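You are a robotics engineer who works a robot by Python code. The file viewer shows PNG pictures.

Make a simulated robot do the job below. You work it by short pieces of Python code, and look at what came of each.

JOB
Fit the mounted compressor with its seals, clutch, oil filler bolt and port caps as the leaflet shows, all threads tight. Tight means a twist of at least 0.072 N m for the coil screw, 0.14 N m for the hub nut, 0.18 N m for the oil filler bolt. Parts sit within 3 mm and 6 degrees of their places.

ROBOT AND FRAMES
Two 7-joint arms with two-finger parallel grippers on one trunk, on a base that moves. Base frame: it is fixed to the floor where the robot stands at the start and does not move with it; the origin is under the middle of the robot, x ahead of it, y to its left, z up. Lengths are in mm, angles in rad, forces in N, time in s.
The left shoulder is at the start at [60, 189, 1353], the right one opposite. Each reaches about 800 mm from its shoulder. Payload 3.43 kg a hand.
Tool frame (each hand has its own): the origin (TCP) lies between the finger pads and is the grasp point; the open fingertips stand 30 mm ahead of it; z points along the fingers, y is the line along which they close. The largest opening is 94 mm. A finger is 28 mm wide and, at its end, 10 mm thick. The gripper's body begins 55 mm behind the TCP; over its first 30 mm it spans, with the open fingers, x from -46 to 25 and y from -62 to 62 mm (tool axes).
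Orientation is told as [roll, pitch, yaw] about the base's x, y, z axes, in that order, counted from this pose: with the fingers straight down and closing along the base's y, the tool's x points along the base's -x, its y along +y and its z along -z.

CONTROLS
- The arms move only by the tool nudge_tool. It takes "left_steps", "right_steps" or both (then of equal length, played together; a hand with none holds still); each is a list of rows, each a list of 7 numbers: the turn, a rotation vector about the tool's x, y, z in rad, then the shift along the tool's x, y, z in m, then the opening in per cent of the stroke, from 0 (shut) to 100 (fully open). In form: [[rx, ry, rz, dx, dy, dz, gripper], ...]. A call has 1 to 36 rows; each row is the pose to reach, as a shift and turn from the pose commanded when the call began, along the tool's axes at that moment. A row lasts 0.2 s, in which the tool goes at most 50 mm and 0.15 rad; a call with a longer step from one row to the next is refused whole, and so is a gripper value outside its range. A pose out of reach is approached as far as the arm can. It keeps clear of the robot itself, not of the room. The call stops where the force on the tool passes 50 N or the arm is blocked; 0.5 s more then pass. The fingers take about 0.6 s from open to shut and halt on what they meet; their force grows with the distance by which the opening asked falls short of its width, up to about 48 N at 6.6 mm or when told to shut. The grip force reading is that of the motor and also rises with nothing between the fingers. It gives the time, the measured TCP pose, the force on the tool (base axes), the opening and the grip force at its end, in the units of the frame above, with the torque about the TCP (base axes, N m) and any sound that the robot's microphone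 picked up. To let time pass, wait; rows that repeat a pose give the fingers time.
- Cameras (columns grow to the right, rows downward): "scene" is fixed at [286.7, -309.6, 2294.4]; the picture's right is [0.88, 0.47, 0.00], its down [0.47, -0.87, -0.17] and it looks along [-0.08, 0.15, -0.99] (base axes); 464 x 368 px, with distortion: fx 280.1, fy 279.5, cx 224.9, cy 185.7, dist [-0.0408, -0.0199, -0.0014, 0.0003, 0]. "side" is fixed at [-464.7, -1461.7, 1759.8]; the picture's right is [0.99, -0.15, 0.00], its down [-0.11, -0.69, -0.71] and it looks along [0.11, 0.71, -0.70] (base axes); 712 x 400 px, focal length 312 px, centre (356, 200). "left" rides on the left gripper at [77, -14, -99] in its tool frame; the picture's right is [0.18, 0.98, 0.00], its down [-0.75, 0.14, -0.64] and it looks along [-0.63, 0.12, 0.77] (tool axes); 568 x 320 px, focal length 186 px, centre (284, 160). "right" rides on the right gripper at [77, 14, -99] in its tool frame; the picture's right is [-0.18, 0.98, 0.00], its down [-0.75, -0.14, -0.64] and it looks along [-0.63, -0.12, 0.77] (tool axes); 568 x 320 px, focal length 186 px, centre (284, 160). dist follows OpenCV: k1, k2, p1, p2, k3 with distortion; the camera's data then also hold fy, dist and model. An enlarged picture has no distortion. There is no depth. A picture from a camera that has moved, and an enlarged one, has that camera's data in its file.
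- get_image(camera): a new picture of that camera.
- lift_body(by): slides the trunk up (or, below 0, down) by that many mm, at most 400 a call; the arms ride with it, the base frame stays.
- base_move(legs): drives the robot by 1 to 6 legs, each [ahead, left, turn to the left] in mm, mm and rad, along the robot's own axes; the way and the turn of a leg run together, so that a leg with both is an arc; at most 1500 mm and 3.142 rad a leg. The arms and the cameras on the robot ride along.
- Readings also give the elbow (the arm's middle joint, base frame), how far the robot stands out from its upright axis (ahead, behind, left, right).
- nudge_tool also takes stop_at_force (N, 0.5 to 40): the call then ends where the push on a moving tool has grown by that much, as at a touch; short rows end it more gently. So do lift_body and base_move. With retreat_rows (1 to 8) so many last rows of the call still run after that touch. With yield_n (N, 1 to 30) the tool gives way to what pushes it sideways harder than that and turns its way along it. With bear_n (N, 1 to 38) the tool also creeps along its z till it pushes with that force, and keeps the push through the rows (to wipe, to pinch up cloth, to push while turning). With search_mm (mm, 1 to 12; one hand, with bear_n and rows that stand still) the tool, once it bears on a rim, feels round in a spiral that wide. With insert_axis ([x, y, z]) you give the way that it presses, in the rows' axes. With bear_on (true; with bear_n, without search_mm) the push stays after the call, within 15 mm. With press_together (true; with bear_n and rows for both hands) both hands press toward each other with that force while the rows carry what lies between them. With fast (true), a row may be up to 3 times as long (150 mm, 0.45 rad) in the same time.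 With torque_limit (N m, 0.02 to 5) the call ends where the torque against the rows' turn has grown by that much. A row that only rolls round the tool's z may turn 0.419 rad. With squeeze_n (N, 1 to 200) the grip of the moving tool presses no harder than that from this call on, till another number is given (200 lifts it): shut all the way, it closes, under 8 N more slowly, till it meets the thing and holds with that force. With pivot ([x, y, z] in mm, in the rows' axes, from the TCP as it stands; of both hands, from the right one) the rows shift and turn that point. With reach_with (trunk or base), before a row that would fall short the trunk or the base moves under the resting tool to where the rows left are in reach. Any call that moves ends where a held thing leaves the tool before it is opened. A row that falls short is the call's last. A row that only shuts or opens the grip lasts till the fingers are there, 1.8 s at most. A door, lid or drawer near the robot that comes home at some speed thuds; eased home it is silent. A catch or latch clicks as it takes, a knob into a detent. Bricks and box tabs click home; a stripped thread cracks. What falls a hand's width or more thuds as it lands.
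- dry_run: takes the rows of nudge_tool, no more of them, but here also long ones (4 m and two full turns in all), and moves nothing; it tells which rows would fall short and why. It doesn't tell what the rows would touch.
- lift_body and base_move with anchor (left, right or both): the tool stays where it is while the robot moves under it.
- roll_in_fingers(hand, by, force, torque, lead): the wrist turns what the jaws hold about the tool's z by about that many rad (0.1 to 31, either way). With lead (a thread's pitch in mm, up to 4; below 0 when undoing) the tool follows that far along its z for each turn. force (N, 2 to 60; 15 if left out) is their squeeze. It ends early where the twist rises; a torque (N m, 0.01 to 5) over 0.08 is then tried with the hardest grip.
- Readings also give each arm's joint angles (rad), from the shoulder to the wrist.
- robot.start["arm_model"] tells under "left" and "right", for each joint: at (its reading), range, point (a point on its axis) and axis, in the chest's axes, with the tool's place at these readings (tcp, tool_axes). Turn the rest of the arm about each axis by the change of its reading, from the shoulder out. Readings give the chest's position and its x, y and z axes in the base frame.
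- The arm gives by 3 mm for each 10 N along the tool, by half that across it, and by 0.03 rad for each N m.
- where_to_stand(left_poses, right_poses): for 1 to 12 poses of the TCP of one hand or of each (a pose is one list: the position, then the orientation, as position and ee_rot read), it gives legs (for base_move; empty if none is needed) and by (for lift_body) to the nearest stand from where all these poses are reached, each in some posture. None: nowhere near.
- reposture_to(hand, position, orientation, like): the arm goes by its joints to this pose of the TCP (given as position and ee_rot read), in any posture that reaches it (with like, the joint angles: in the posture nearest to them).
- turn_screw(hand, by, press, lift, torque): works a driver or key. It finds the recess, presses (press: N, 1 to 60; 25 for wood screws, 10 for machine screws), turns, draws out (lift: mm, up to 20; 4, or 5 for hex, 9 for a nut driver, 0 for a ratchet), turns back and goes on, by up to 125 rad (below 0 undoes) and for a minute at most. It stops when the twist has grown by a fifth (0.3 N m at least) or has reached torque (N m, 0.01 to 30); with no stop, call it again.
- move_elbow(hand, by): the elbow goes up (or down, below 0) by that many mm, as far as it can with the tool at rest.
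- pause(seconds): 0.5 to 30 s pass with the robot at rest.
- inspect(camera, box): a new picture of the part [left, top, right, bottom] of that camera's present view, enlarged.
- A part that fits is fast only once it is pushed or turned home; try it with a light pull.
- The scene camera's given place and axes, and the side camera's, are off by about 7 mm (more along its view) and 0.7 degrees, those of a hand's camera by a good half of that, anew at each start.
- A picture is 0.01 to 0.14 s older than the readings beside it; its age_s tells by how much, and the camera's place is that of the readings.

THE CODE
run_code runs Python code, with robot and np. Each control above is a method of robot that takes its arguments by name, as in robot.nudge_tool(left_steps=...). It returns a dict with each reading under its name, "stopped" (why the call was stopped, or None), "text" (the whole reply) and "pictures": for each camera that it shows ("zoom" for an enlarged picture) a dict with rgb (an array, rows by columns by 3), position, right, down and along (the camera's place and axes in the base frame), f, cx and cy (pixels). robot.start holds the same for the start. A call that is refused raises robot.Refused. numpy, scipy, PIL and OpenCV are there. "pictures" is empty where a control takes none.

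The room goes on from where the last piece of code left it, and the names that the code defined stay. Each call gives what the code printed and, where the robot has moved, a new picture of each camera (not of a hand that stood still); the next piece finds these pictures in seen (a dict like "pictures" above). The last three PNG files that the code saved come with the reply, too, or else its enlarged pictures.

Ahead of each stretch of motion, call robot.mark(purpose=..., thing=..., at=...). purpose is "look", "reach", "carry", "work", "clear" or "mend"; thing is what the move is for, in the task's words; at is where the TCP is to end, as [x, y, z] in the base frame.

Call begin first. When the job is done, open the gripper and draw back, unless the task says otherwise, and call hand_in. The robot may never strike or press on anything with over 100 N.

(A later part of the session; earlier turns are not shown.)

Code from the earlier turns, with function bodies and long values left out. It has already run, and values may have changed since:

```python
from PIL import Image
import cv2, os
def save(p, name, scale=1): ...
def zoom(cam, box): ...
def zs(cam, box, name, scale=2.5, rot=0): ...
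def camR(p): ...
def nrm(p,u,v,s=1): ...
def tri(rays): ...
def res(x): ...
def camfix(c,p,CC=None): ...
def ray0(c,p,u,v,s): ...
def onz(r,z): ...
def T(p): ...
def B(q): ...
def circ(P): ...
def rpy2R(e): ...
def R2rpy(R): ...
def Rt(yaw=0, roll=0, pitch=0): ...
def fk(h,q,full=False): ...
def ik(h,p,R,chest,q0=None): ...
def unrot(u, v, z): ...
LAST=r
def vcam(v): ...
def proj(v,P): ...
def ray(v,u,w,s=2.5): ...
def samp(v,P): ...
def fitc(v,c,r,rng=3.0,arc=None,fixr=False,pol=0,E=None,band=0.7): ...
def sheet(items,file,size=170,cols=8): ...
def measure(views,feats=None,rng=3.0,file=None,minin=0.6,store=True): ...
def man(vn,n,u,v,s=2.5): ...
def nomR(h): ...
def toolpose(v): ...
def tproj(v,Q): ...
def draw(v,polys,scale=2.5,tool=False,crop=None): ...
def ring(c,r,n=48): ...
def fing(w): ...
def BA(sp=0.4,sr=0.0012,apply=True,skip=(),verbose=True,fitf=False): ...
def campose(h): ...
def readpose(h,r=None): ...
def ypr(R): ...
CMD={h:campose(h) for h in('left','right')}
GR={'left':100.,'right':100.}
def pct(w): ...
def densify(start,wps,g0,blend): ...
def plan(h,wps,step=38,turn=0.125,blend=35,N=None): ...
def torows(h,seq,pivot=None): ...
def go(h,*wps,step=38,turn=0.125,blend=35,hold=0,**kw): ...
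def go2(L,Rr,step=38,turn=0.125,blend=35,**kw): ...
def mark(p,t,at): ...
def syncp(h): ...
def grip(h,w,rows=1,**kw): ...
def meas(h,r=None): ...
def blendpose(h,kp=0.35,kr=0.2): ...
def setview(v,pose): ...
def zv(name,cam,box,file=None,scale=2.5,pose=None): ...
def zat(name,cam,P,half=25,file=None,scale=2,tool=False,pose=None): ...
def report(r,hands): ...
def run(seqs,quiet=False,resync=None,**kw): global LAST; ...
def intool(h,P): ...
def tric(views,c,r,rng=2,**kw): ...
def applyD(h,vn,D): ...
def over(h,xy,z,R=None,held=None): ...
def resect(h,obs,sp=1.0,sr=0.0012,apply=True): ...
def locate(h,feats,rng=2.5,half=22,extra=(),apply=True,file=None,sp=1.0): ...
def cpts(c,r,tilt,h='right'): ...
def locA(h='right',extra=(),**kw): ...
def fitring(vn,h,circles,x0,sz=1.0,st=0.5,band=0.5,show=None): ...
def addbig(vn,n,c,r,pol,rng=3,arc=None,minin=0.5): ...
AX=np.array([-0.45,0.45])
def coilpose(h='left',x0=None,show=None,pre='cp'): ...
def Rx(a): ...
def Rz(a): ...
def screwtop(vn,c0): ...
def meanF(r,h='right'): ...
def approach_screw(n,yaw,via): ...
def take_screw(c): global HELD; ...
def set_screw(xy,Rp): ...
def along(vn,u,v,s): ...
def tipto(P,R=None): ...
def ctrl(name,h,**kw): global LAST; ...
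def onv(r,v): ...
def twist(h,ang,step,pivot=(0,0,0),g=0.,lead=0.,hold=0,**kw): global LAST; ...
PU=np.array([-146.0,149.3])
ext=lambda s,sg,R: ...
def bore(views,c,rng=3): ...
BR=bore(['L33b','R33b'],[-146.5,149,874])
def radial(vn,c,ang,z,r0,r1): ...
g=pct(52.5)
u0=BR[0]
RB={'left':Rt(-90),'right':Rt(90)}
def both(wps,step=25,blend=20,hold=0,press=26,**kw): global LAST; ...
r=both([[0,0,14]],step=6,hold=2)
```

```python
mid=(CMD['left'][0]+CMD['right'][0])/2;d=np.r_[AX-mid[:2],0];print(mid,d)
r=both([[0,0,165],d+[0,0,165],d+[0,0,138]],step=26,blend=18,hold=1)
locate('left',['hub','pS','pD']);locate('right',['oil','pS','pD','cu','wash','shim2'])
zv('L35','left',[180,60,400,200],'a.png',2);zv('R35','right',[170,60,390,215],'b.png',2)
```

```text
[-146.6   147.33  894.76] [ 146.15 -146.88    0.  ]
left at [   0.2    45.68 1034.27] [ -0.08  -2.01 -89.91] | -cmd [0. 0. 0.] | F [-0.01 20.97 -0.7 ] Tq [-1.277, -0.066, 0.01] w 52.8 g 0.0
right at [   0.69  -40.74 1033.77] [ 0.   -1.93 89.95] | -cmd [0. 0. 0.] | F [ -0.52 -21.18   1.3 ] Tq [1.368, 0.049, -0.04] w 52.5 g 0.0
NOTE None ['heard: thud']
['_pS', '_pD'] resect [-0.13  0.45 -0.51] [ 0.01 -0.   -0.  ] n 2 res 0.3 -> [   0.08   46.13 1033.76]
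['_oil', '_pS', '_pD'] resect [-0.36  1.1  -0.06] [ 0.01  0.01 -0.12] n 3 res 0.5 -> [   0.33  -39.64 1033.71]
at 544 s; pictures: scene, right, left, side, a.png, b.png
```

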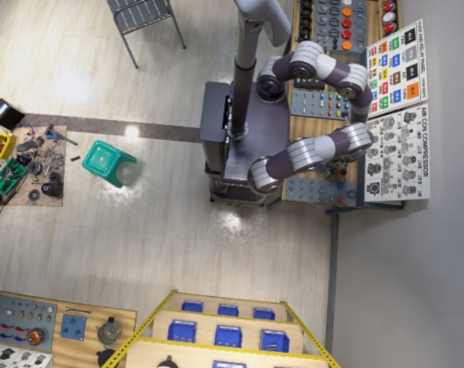

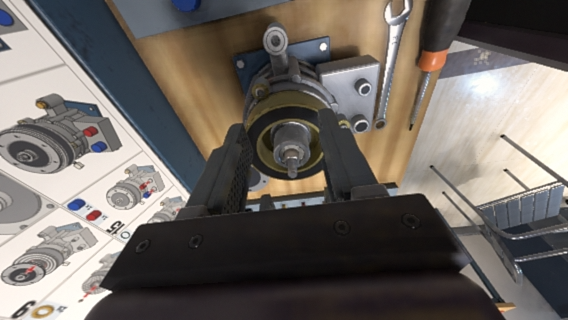

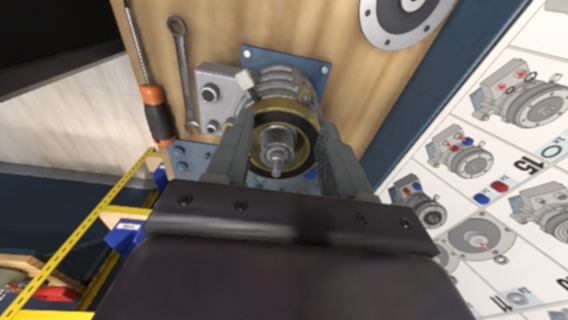

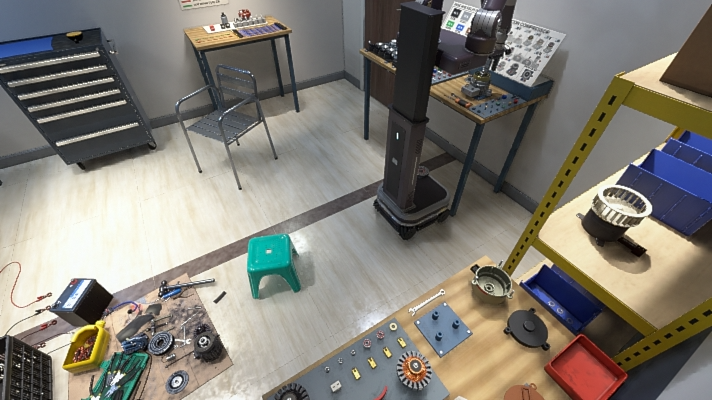

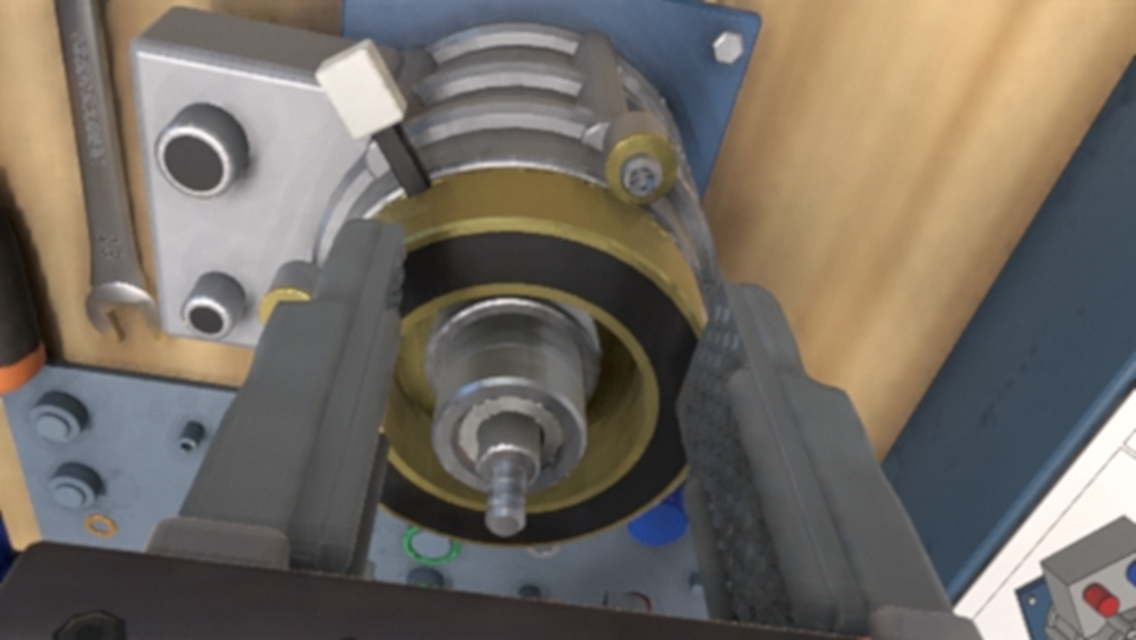

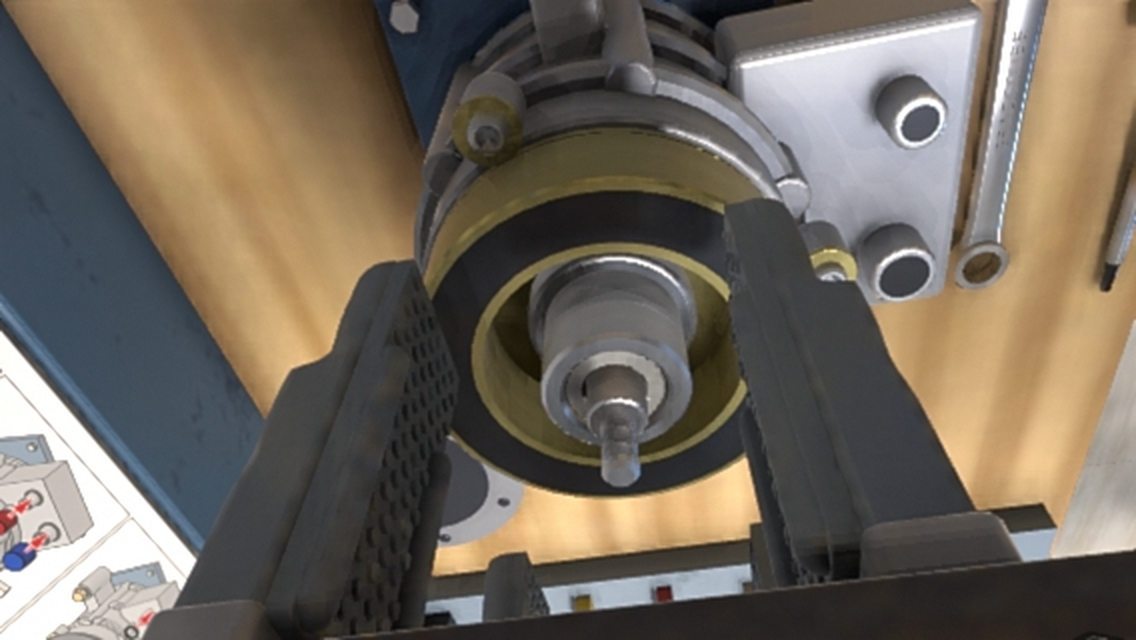

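```python
mark('mend','pulley',[0,75,1045])
rows={'left_steps':[[0,0,0,*map(float,RB['left'].T@np.array([0,v,z])/1000),GR['left']] for v,z in((12,2),(28,10),(35,14))],
      'right_steps':[[0,0,0,*map(float,RB['right'].T@np.array([0,-v,z])/1000),GR['right']] for v,z in((12,2),(28,10),(35,14))]}
r=robot.nudge_tool(**rows);LAST=r
for h in RB: CMD[h]=meas(h)
report(r,RB)
zv('D36','side',[365,140,485,245],'a.png',2);zv('D36b','side',[420,62,538,128],'b.png',2);zv('S36','scene',[190,80,380,230],'c.png',2.5)
```

```text
left at [   0.2    77.43 1048.76] [ -0.    -0.13 -90.1 ] | -cmd [0. 0. 0.] | F [0.73 0.45 0.4 ] Tq [-0.001, 0.022, 0.0] w 52.8 g 0.0
right at [   1.42  -69.93 1049.14] [-0.12 -0.02 89.99] | -cmd [0. 0. 0.] | F [ 0.29  0.42 -0.7 ] Tq [0.016, -0.039, -0.02] w 52.5 g 0.2
at 545 s; pictures: scene, right, left, side, a.png, b.png, c.png
```

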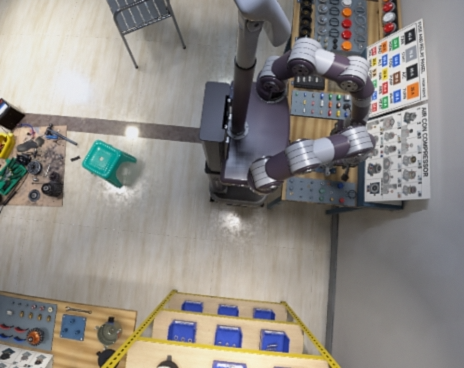

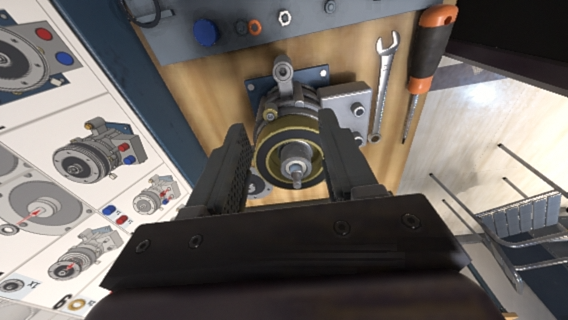

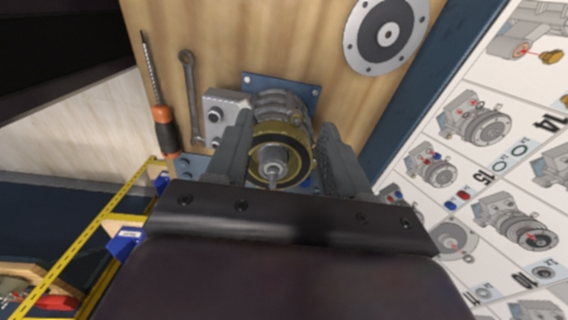

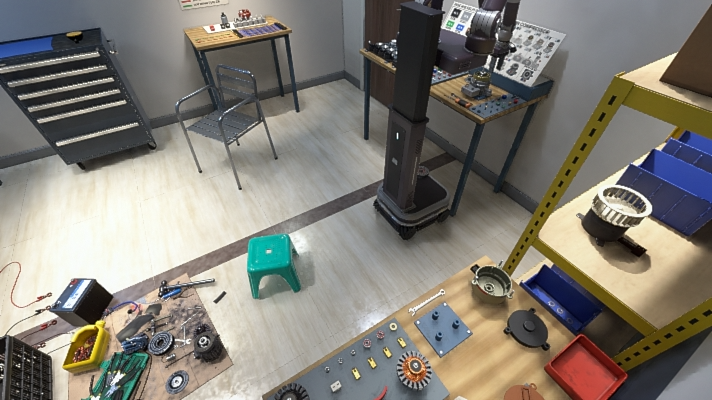

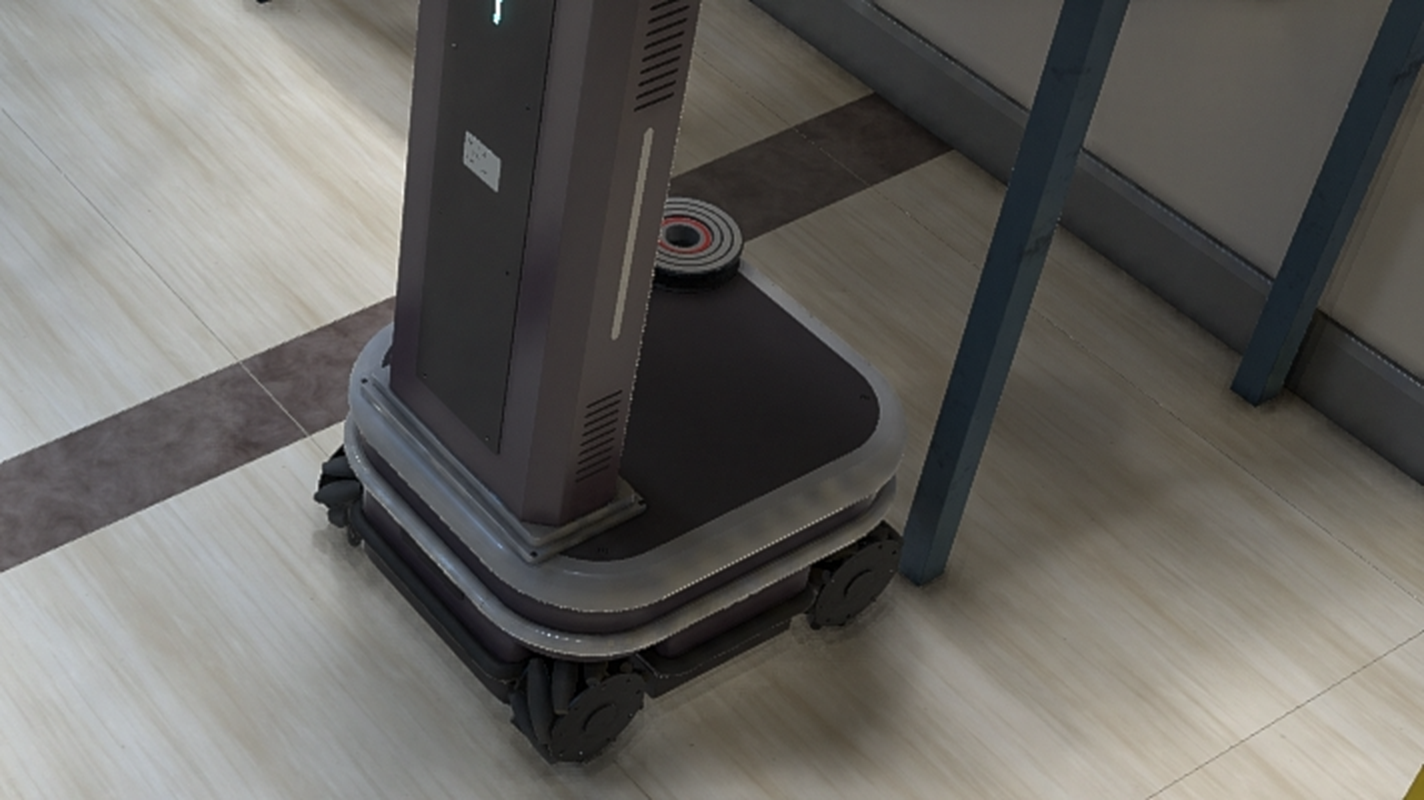

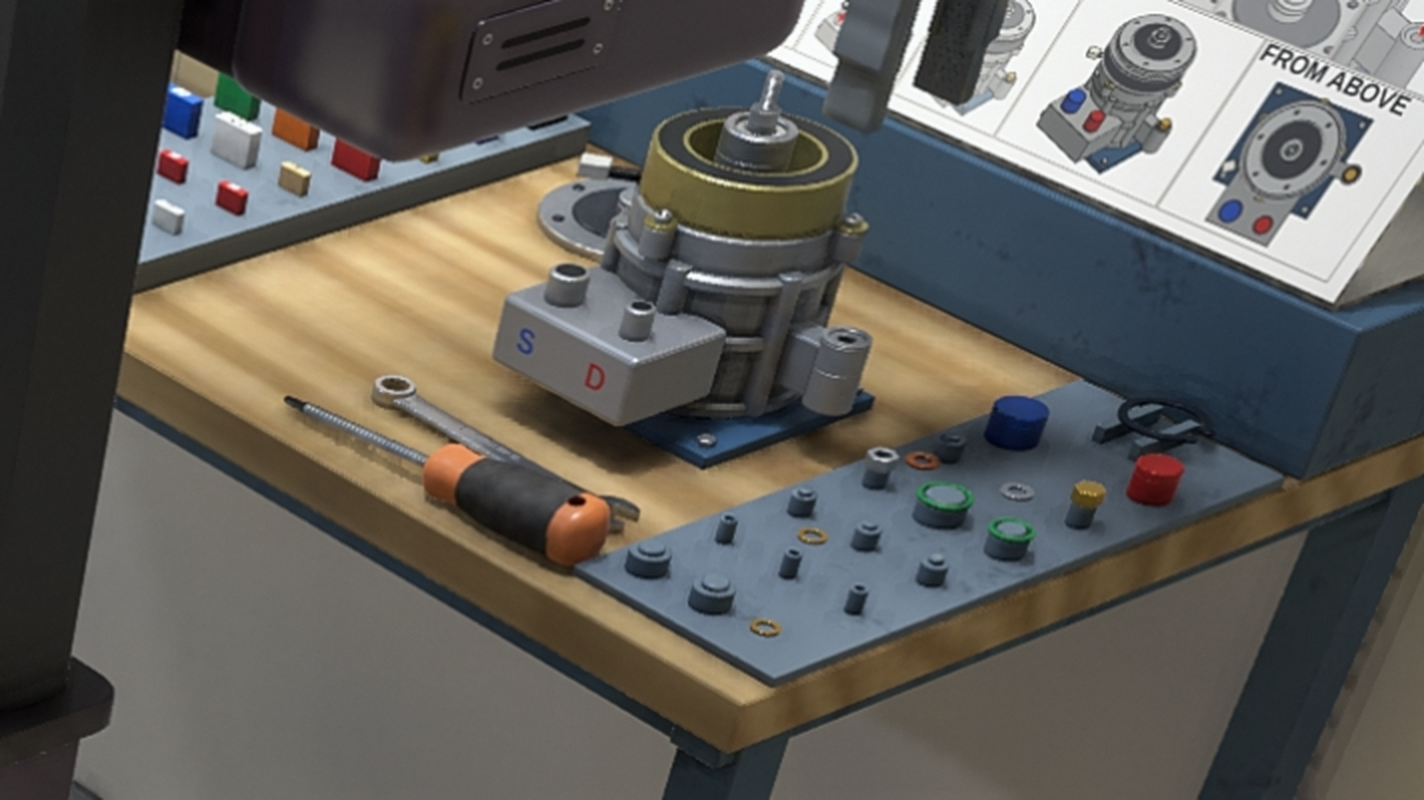

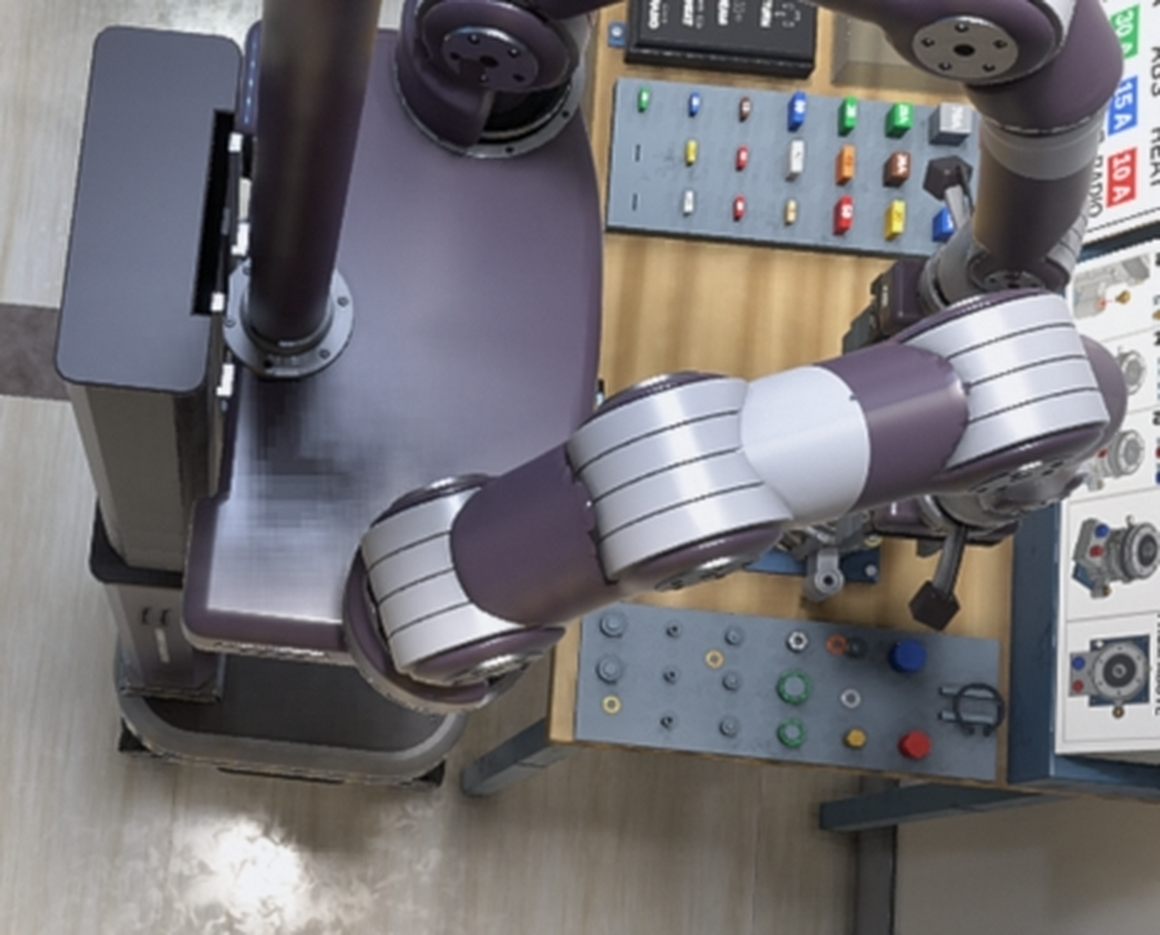

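```python
fs=sorted(os.listdir('.'),key=lambda f:os.path.getmtime(f));print(len(fs),[f for f in fs if 'zoom' not in f][-24:])
c=np.array([-146.6,147.3,886.7])
im=draw('D34',[ring(c,59),ring(c-[0,0,26.2],59),ring(c,29)],4)[600:1100,1100:1900];Image.fromarray(im).save('a.png')
for z in(230,250,270): print(z,onz(ray('D36',682,235,2),z))
print(onz(ray('D36',750,265,2),230),onz(ray('D36',900,430,2),230))
```

```text
12 ['now.json', 'printed.txt', 'a0.png', 'a1.png', 'a.png', 'b.png', 'c.png', '.new', '.shown', '.mark', 'pics', '.link']
230 [-223.23  136.46  230.  ]
250 [-241.53  119.31  250.  ]
270 [-259.82  102.16  270.  ]
[-196.57   64.75  230.  ] [-237.02 -187.09  230.  ]
at 545 s; pictures: a.png
```

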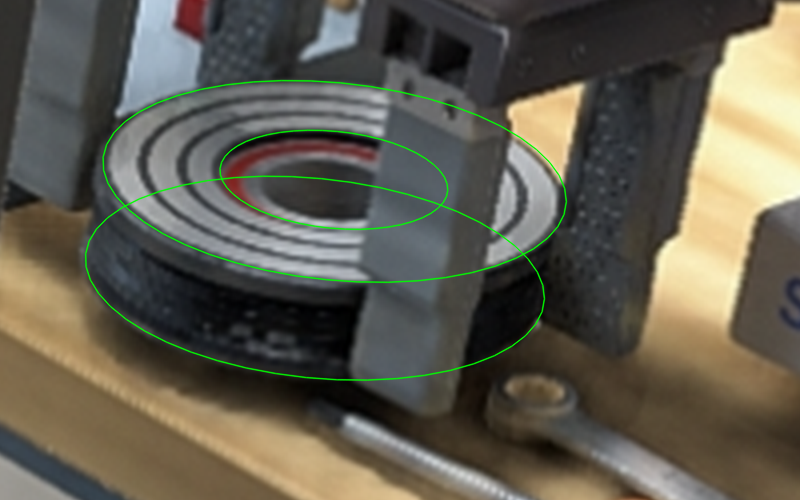

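```python
fs=sorted(os.listdir('pics'),key=lambda f:os.path.getmtime('pics/'+f));L=[f for f in fs if 'zoom' not in f];print(L[-24:])
Rr=[f for f in L if 'right' in f and f.endswith('png')][-4:-2];Ll=[f for f in L if 'left' in f and f.endswith('png')][-4:-2];print(Rr,Ll)
def crop(f,box): 
    a=np.array(Image.open('pics/'+f).convert('RGB').crop(box).resize((660,540),Image.LANCZOS));return np.clip((a/255.)**0.6*255,0,255).astype(np.uint8)
Image.fromarray(np.vstack([np.hstack([crop(f,(230,120,340,210)) for f in Rr]),np.hstack([crop(f,(230,115,340,205)) for f in Ll])])).save('a.png')
```

```text
['455_right.json', '161_left.json', '530_right.png', '598_right.json', '768_right.json', '283_side.json', '555_scene.png', '608_right.json', '201_right.json', '534_right.json', '847_left.json', '542_side.png', '488_right.png', '267_left.json', '668_side.json', '729_right.json', '279_left.json', '871_left.png', '544_right.json', '443_side.json', '835_right.png', '719_right.png', '439_right.json', '238_right.png']
['488_right.png', '835_right.png'] ['259_left.png', '125_left.png']
at 545 s; pictures: a.png
```

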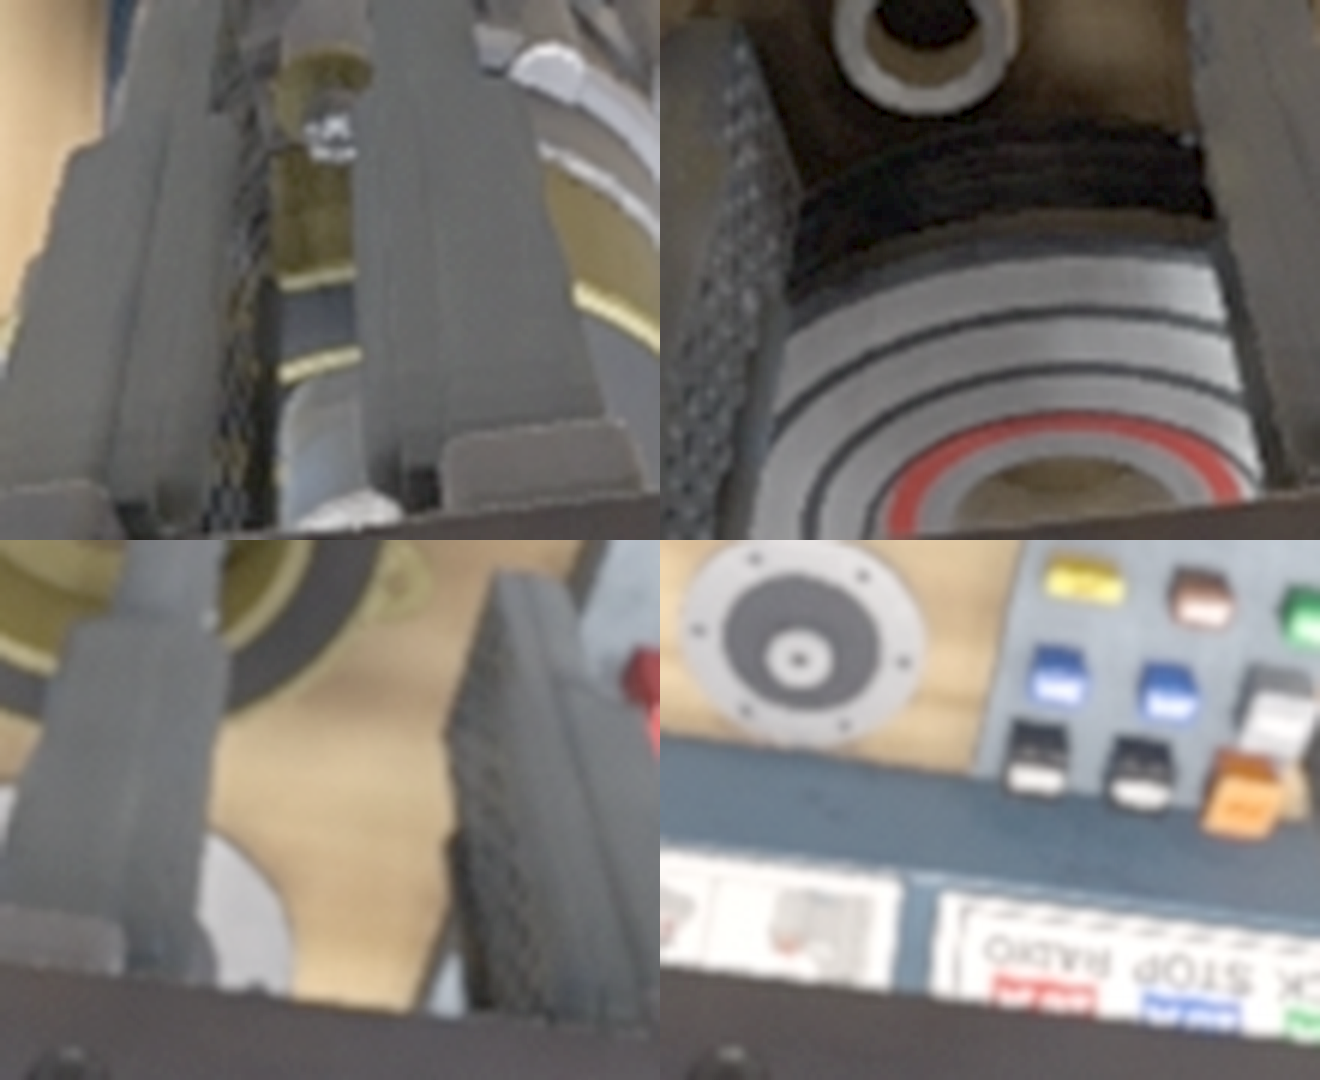

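```python
L=sorted([f for f in os.listdir('pics') if f.endswith('png') and 'zoom' not in f],key=lambda f:int(f.split('_')[0]));print([f for f in L if int(f.split('_')[0])>825])
sc=[int(f.split('_')[0]) for f in L if 'scene' in f][-4:-2];print(sc)
pick=lambda n,c:[f for f in L if c in f and 0<int(f.split('_')[0])-n<4][0]
Image.fromarray(np.vstack([np.hstack([crop(pick(n,'right'),(230,120,340,210)) for n in sc]),np.hstack([crop(pick(n,'left'),(230,115,340,205)) for n in sc])])).save('a.png')
```

```text
['826_right.png', '828_scene.png', '828_right.png', '828_left.png', '828_side.png', '829_left.png', '831_right.png', '834_left.png', '835_right.png', '837_left.png', '838_right.png', '839_side.png', '839_right.png', '839_left.png', '839_scene.png', '841_left.png', '842_right.png', '843_left.png', '844_right.png', '845_side.png', '847_side.png', '847_right.png', '847_left.png', '847_scene.png', '849_left.png', '850_right.png', '851_left.png', '852_right.png', '853_left.png', '854_left.png', '856_left.png', '858_right.png', '859_right.png', '861_right.png', '863_right.png', '867_scene.png', '867_side.png', '867_left.png', '867_right.png', '869_left.png', '870_right.png', '871_left.png', '872_right.png', '876_left.png', '876_side.png', '876_scene.png', '876_right.png']
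[839, 847]
at 545 s; pictures: a.png
```

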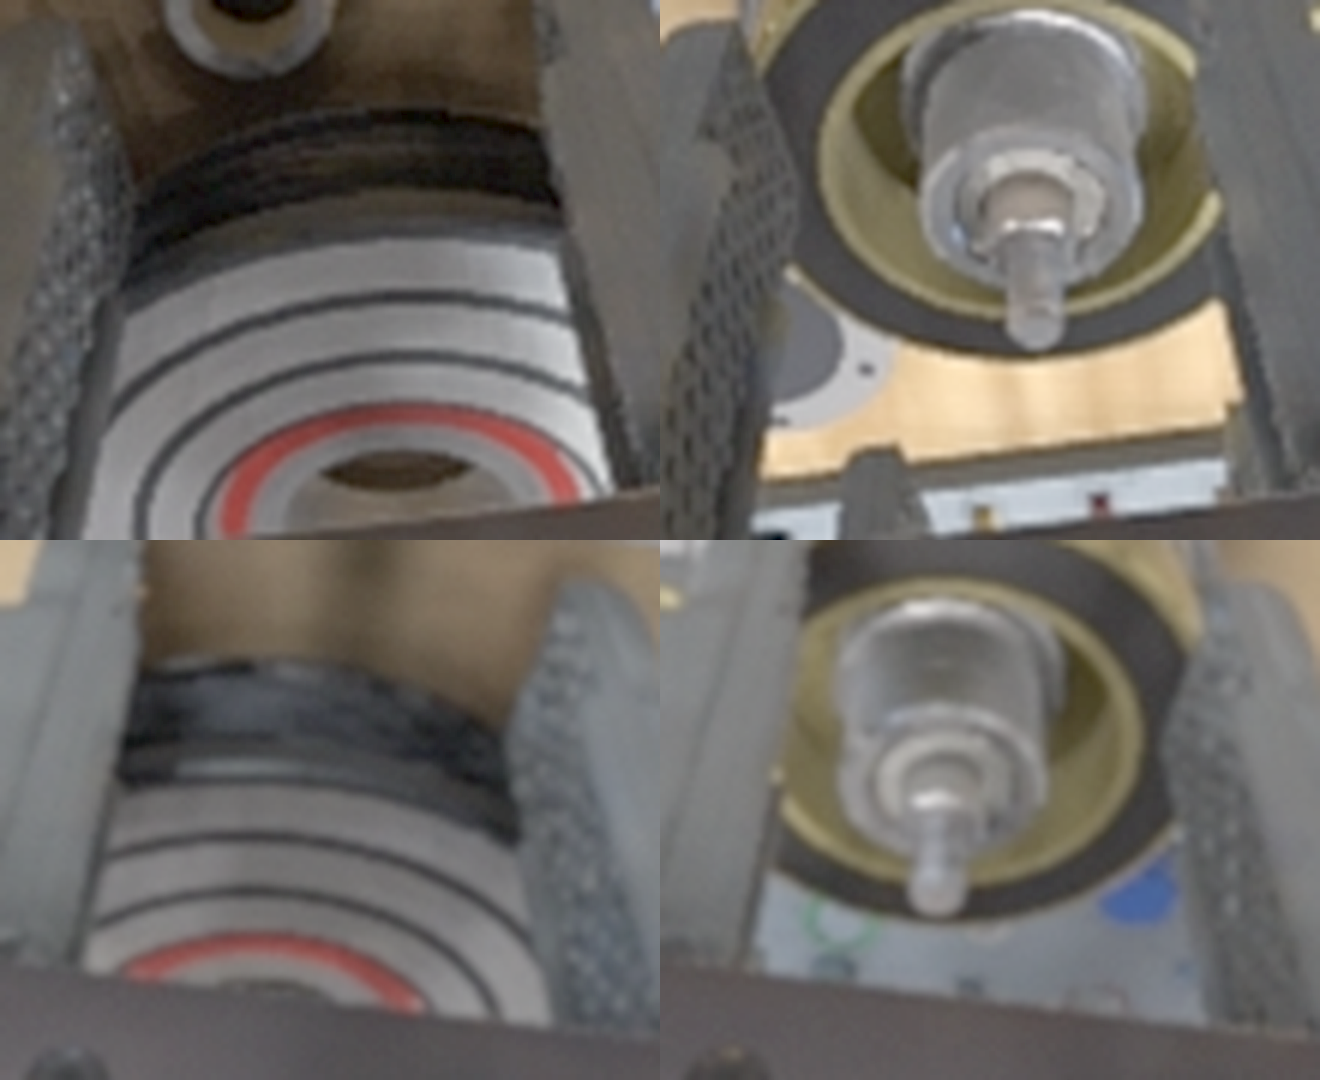

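```python
zv('S37','scene',[40,20,300,230])
st=np.array([110,162]);sp=dict(robot.get_image(camera='scene')['pictures']['scene']);sp['cam']='scene';sp['cx']-=.5;sp['cy']-=.5
for nm,u,v,z in[('stool top near',128,152,250),('stool top near2',118,183,250),('stool foot',135,160,0),('stool foot2',122,187,0),('chair foot',137,68,0),('chair foot2',185,48,0)]: print(nm,onz(ray(sp,u,v,1),z))
print(T(LAST['chest position']),LAST['stands out'])
for zs in(800,900,1000):
    q,e=ik('left',[185,175,275],Rt(0),np.array([0,0,zs]));pts=fk('left',q,True)[2];print(zs,q,round(e,1),pts[3]+[0,0,zs])
```

```text
stool top near [-1285.38    90.28   250.  ]
stool top near2 [-1323.61  -153.49   250.  ]
stool foot [-1312.32    88.42     0.  ]
stool foot2 [-1386.38  -151.61     0.  ]
chair foot [-1419.58   928.85     0.  ]
chair foot2 [-1014.61  1164.78     0.  ]
[-421.9   -21.13 1349.8 ] [477.0, 263.0, 268.0, 273.0]
800 [-0.11  1.29  0.95  1.53 -0.   -0.62  0.11] 0.0 [313.17 161.14 720.34]
900 [-0.11  1.75  0.68  1.25 -0.   -0.53  0.11] 0.0 [291.77 163.39 730.7 ]
1000 [-0.11  2.25  0.32  0.88 -0.   -0.32  0.11] 0.0 [236.51 169.28 747.75]
at 545 s; pictures: 877_zoom.png
```

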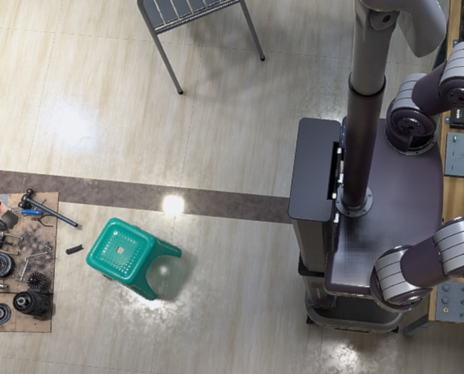

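```python
pl=CMD['left'][0];pr=CMD['right'][0]
mark('mend','pulley',[-420,160,1100])
r=go2([(pl+[-20,25,30],Rt(-70)),([-120,160,1100],Rt(0),pct(66))],[(pr+[-15,-30,45],Rt(70)),([-100,-190,1180],Rt(0),pct(30))],blend=30)
def body(name,**kw):
    global LAST
    r=getattr(robot,name)(**kw);LAST=r
    for h in RB: CMD[h]=meas(h)
    report(r,RB);print('chest',T(r['chest position']),r['robot x, y, heading'],r['time']);return r
r=body('base_move',legs=[[-300,0,0]],stop_at_force=20)
zv('D38','side',[350,150,470,250],'a.png',1.5);zv('S38','scene',[190,90,310,200],'b.png',2)
```

```text
left at [-120.05  158.34 1100.92] [ 0.25 -0.03  0.27] | -cmd [-0.05 -1.66  0.92] | F [ 0.07 -0.35 -0.2 ] Tq [0.0, 0.0, -0.03] w 66.1 g 0.1
right at [ -99.68 -189.82 1180.36] [-0.02  0.41 -0.  ] | -cmd [0.32 0.18 0.36] | F [0.04 0.09 1.  ] Tq [0.012, 0.028, 0.02] w 30.1 g 0.1
left at [-420.83  161.26 1100.76] [ 0.21 -0.13  0.01] | -cmd [0. 0. 0.] | F [-0.51 -0.44  0.1 ] Tq [-0.018, 0.008, 0.04] w 66.1 g 0.1
right at [-401.63 -187.46 1180.49] [-0.06  0.35 -0.08] | -cmd [0. 0. 0.] | F [ 0.67 -0.72 -0.5 ] Tq [0.022, 0.001, 0.01] w 30.1 g 0.1
chest [-724.19  -18.73 1351.  ] [-92.5, -37.3, 0.39] 555.5
at 555 s; pictures: scene, right, left, side, a.png, b.png
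```

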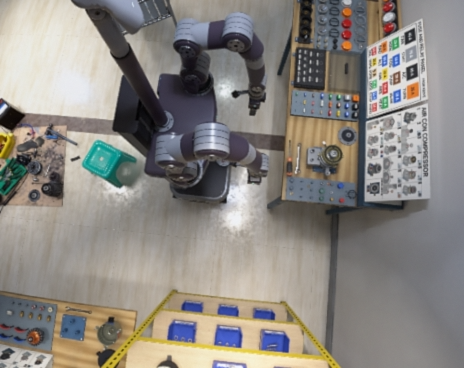

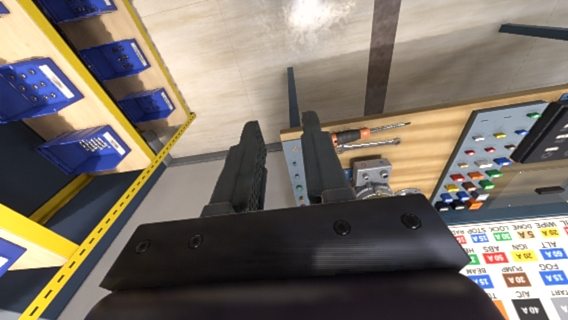

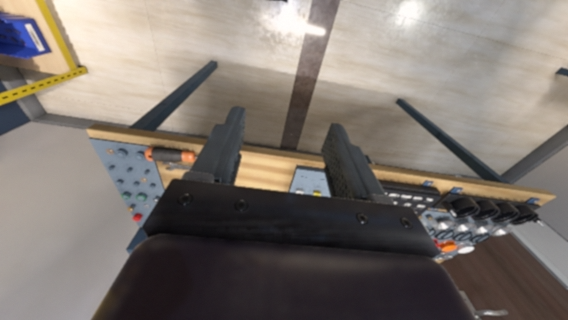

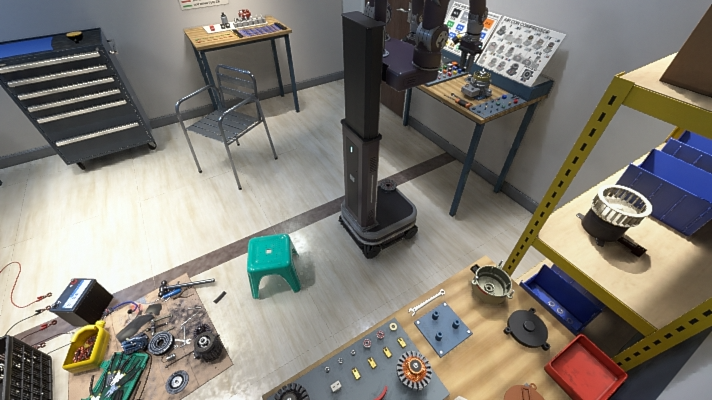

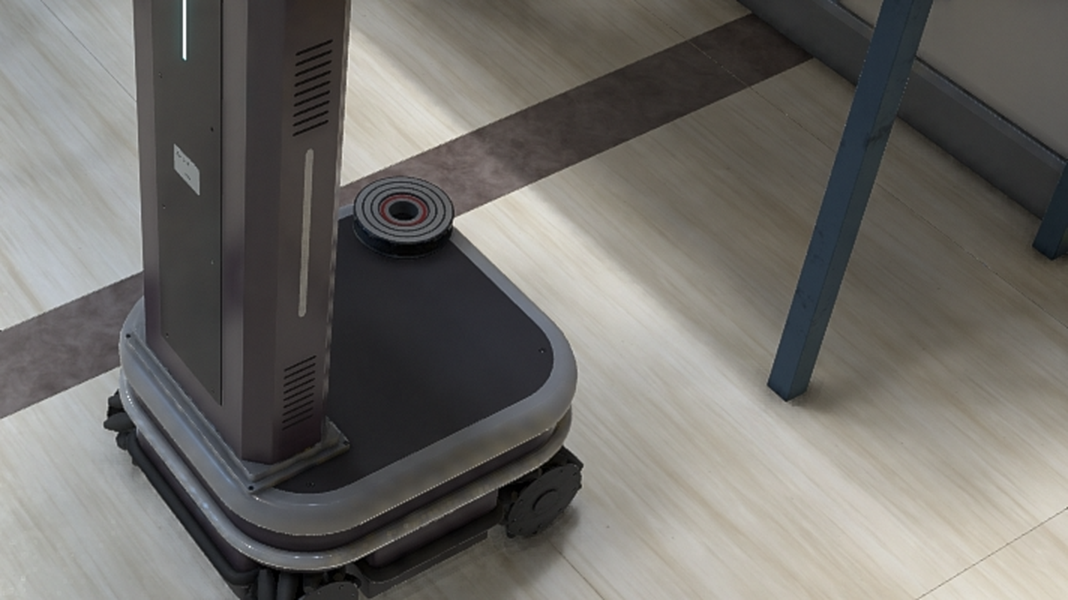

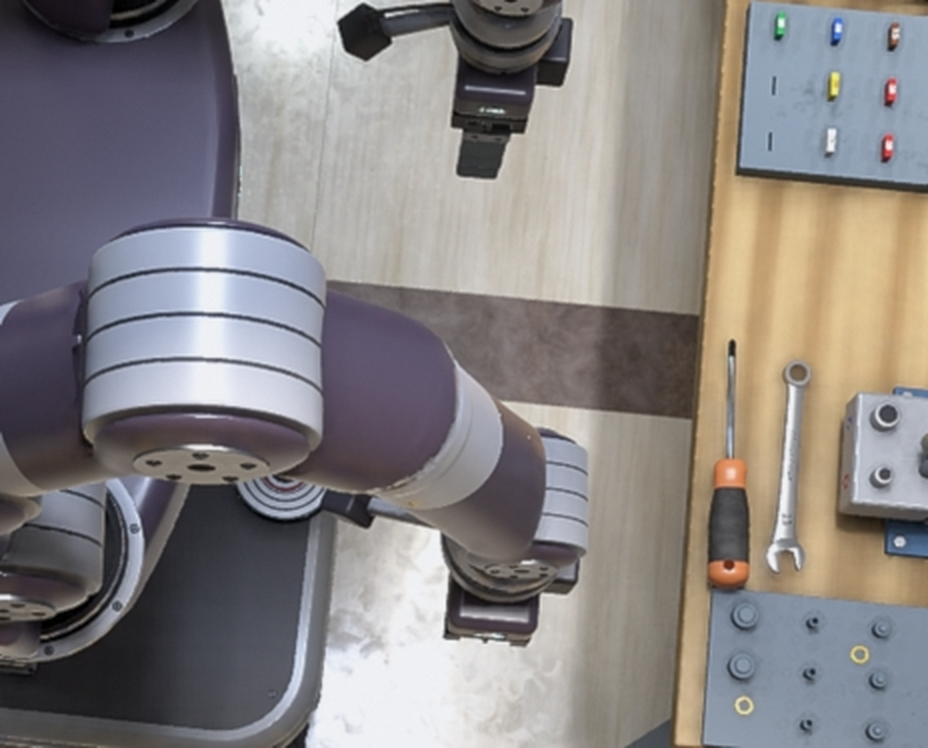

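```python
PD=tri([ray('D38',404,209,1.5),ray('S38',281,474,2)]);print(PD)
mark('mend','pulley',[PD[0],PD[1]+35,PD[2]+20])
r=body('lift_body',by=-400)
Rg=Rt(0);tg=np.array([PD[0],PD[1]+35,PD[2]+18.6])
for dz in(100,40,20,0,-8):
    sq=plan('left',[([-470,tg[1],520],Rg),([tg[0],tg[1],420],),(tg+[0,0,dz],)])
    print(dz,robot.dry_run(left_steps=torows('left',sq))['text'][:600])
```

```text
[-563.48   98.65  276.95]
left at [-421.81  160.71  701.02] [ 0.18 -0.1   0.03] | -cmd [0. 0. 0.] | F [ 0.16  0.37 -1.1 ] Tq [0.018, -0.008, 0.0] w 66.1 g 0.1
right at [-401.68 -187.44  780.3 ] [ 0.02  0.39 -0.07] | -cmd [0. 0. 0.] | F [0.12 0.28 0.4 ] Tq [-0.003, -0.032, -0.02] w 30.1 g 0.1
chest [-725.27  -17.18  952.5 ] [-92.4, -37.3, 0.39] 560.8
100 every row is in reach
40 every row is in reach
20 every row is in reach
0 every row is in reach
-8 every row is in reach
at 561 s; pictures: scene, right, left, side
```

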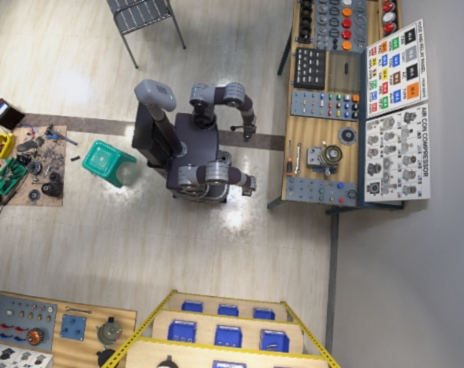

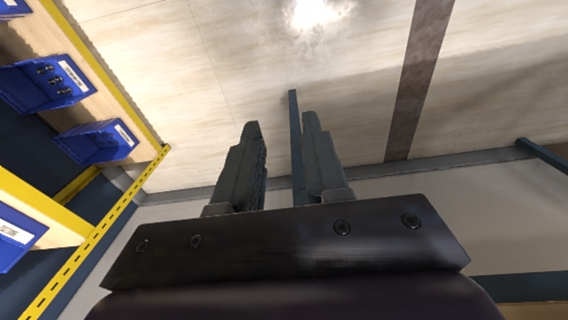

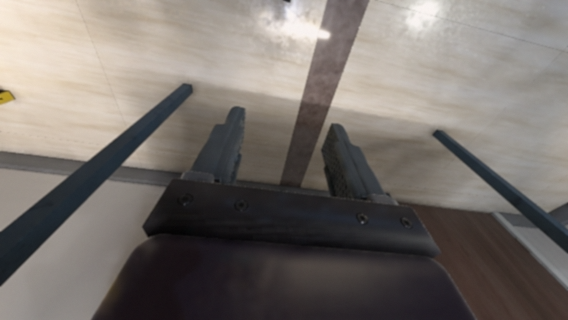

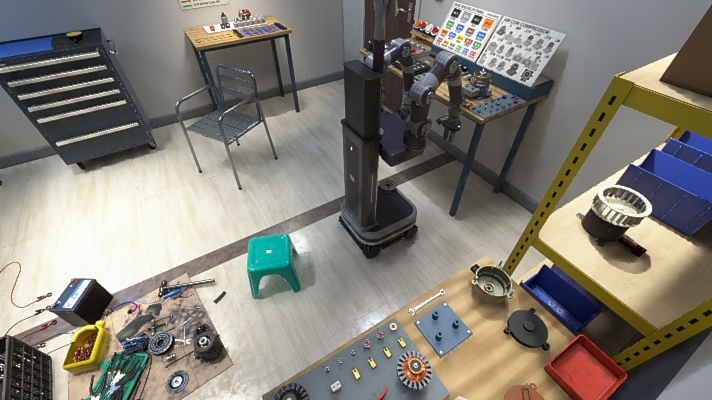

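```python
r=go('left',([-470,tg[1],520],Rg,pct(60)),([tg[0],tg[1],420],),(tg+[0,0,55],))
blendpose('left',0.6,0.5)
zat('L39','left',PD,62,'a.png',2)
for z in(PD[2]-8,PD[2]-4,PD[2]):
    f=fitc('L39',[PD[0],PD[1],z],17.85,7,pol=1,band=1.5);print(z,f['c'],f['r'],f['inl'])
```

```text
left at [-562.16  133.35  350.92] [ 0.13 -0.06  0.02] | -cmd [ 1.32 -0.3   0.37] | F [-1.01 -0.33  0.4 ] Tq [-0.001, -0.054, -0.04] w 59.5 g 0.1
268.9516442667834 [-560.98  105.49  268.95] 17.54068935476877 0.9
272.9516442667834 [-562.71  105.72  272.95] 17.157675152264638 0.9
276.9516442667834 [-564.44  105.94  276.95] 16.77035881567958 0.8916666666666667
at 564 s; pictures: scene, left, side, a.png
```

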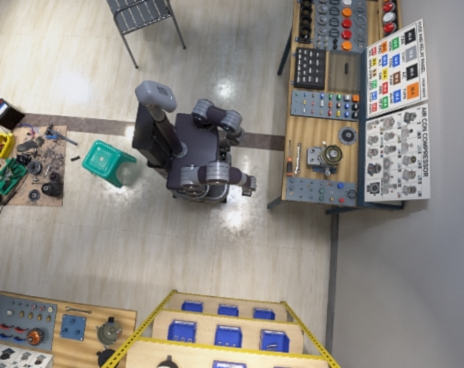

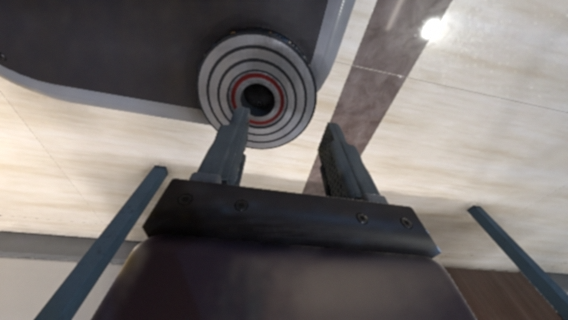

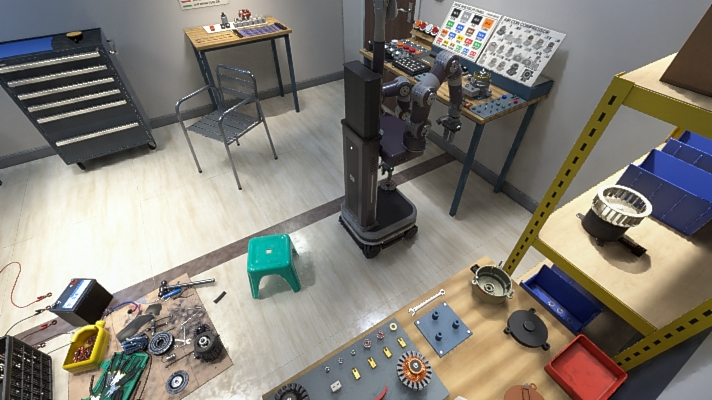

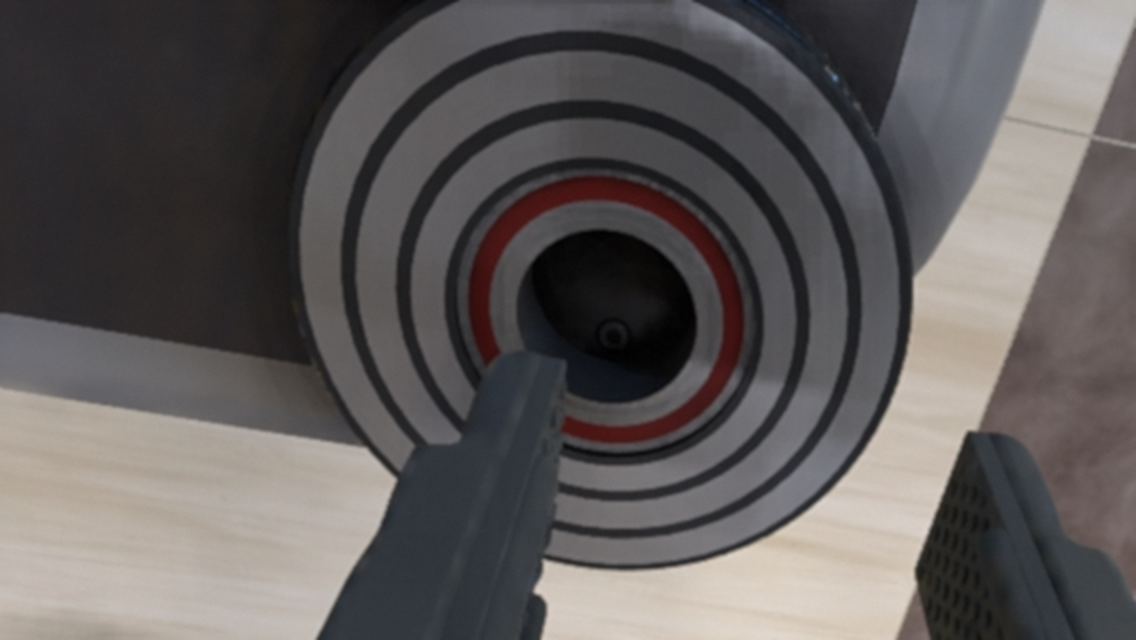

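```python
def rings_on(vn,c,z):
    return [(r_,round(fitc(vn,[c[0],c[1],z],r_,1.5,pol=pol)['r'],2)) for r_,pol in((37.3,-1),(39.9,1),(47.1,-1),(49.8,1),(57.3,-1))]
print('on bench',rings_on('L0c',BR,875.7),fitc('L0c',BR,17.85,1.5,pol=1)['r'])
PC=[(37.35,0,[-100,180],-1),(39.95,0,[-100,180],1),(47.15,0,[-100,180],-1),(49.85,0,[-100,180],1),(17.85,3.4,[-110,160],1)]
x0=np.r_[intool('left',[-559.6,105.3,269.1]),0,0]
x=fitring('L39','left',PC,x0,sz=5,st=[.1,.1],band=1.2,show='a.png')
PD=CMD['left'][0]+CMD['left'][1]@x[:3];print(PD)
```

```text
on bench [(37.3, np.float64(37.23)), (39.9, np.float64(39.78)), (47.1, np.float64(47.23)), (49.8, np.float64(49.76)), (57.3, np.float64(57.23))] 17.699238497381078
ring in tool [ -2.38 -28.1   80.35] tilt [0.27 0.04] rms 0.14
[-560.26  105.46  270.39]
at 564 s; pictures: a.png
```

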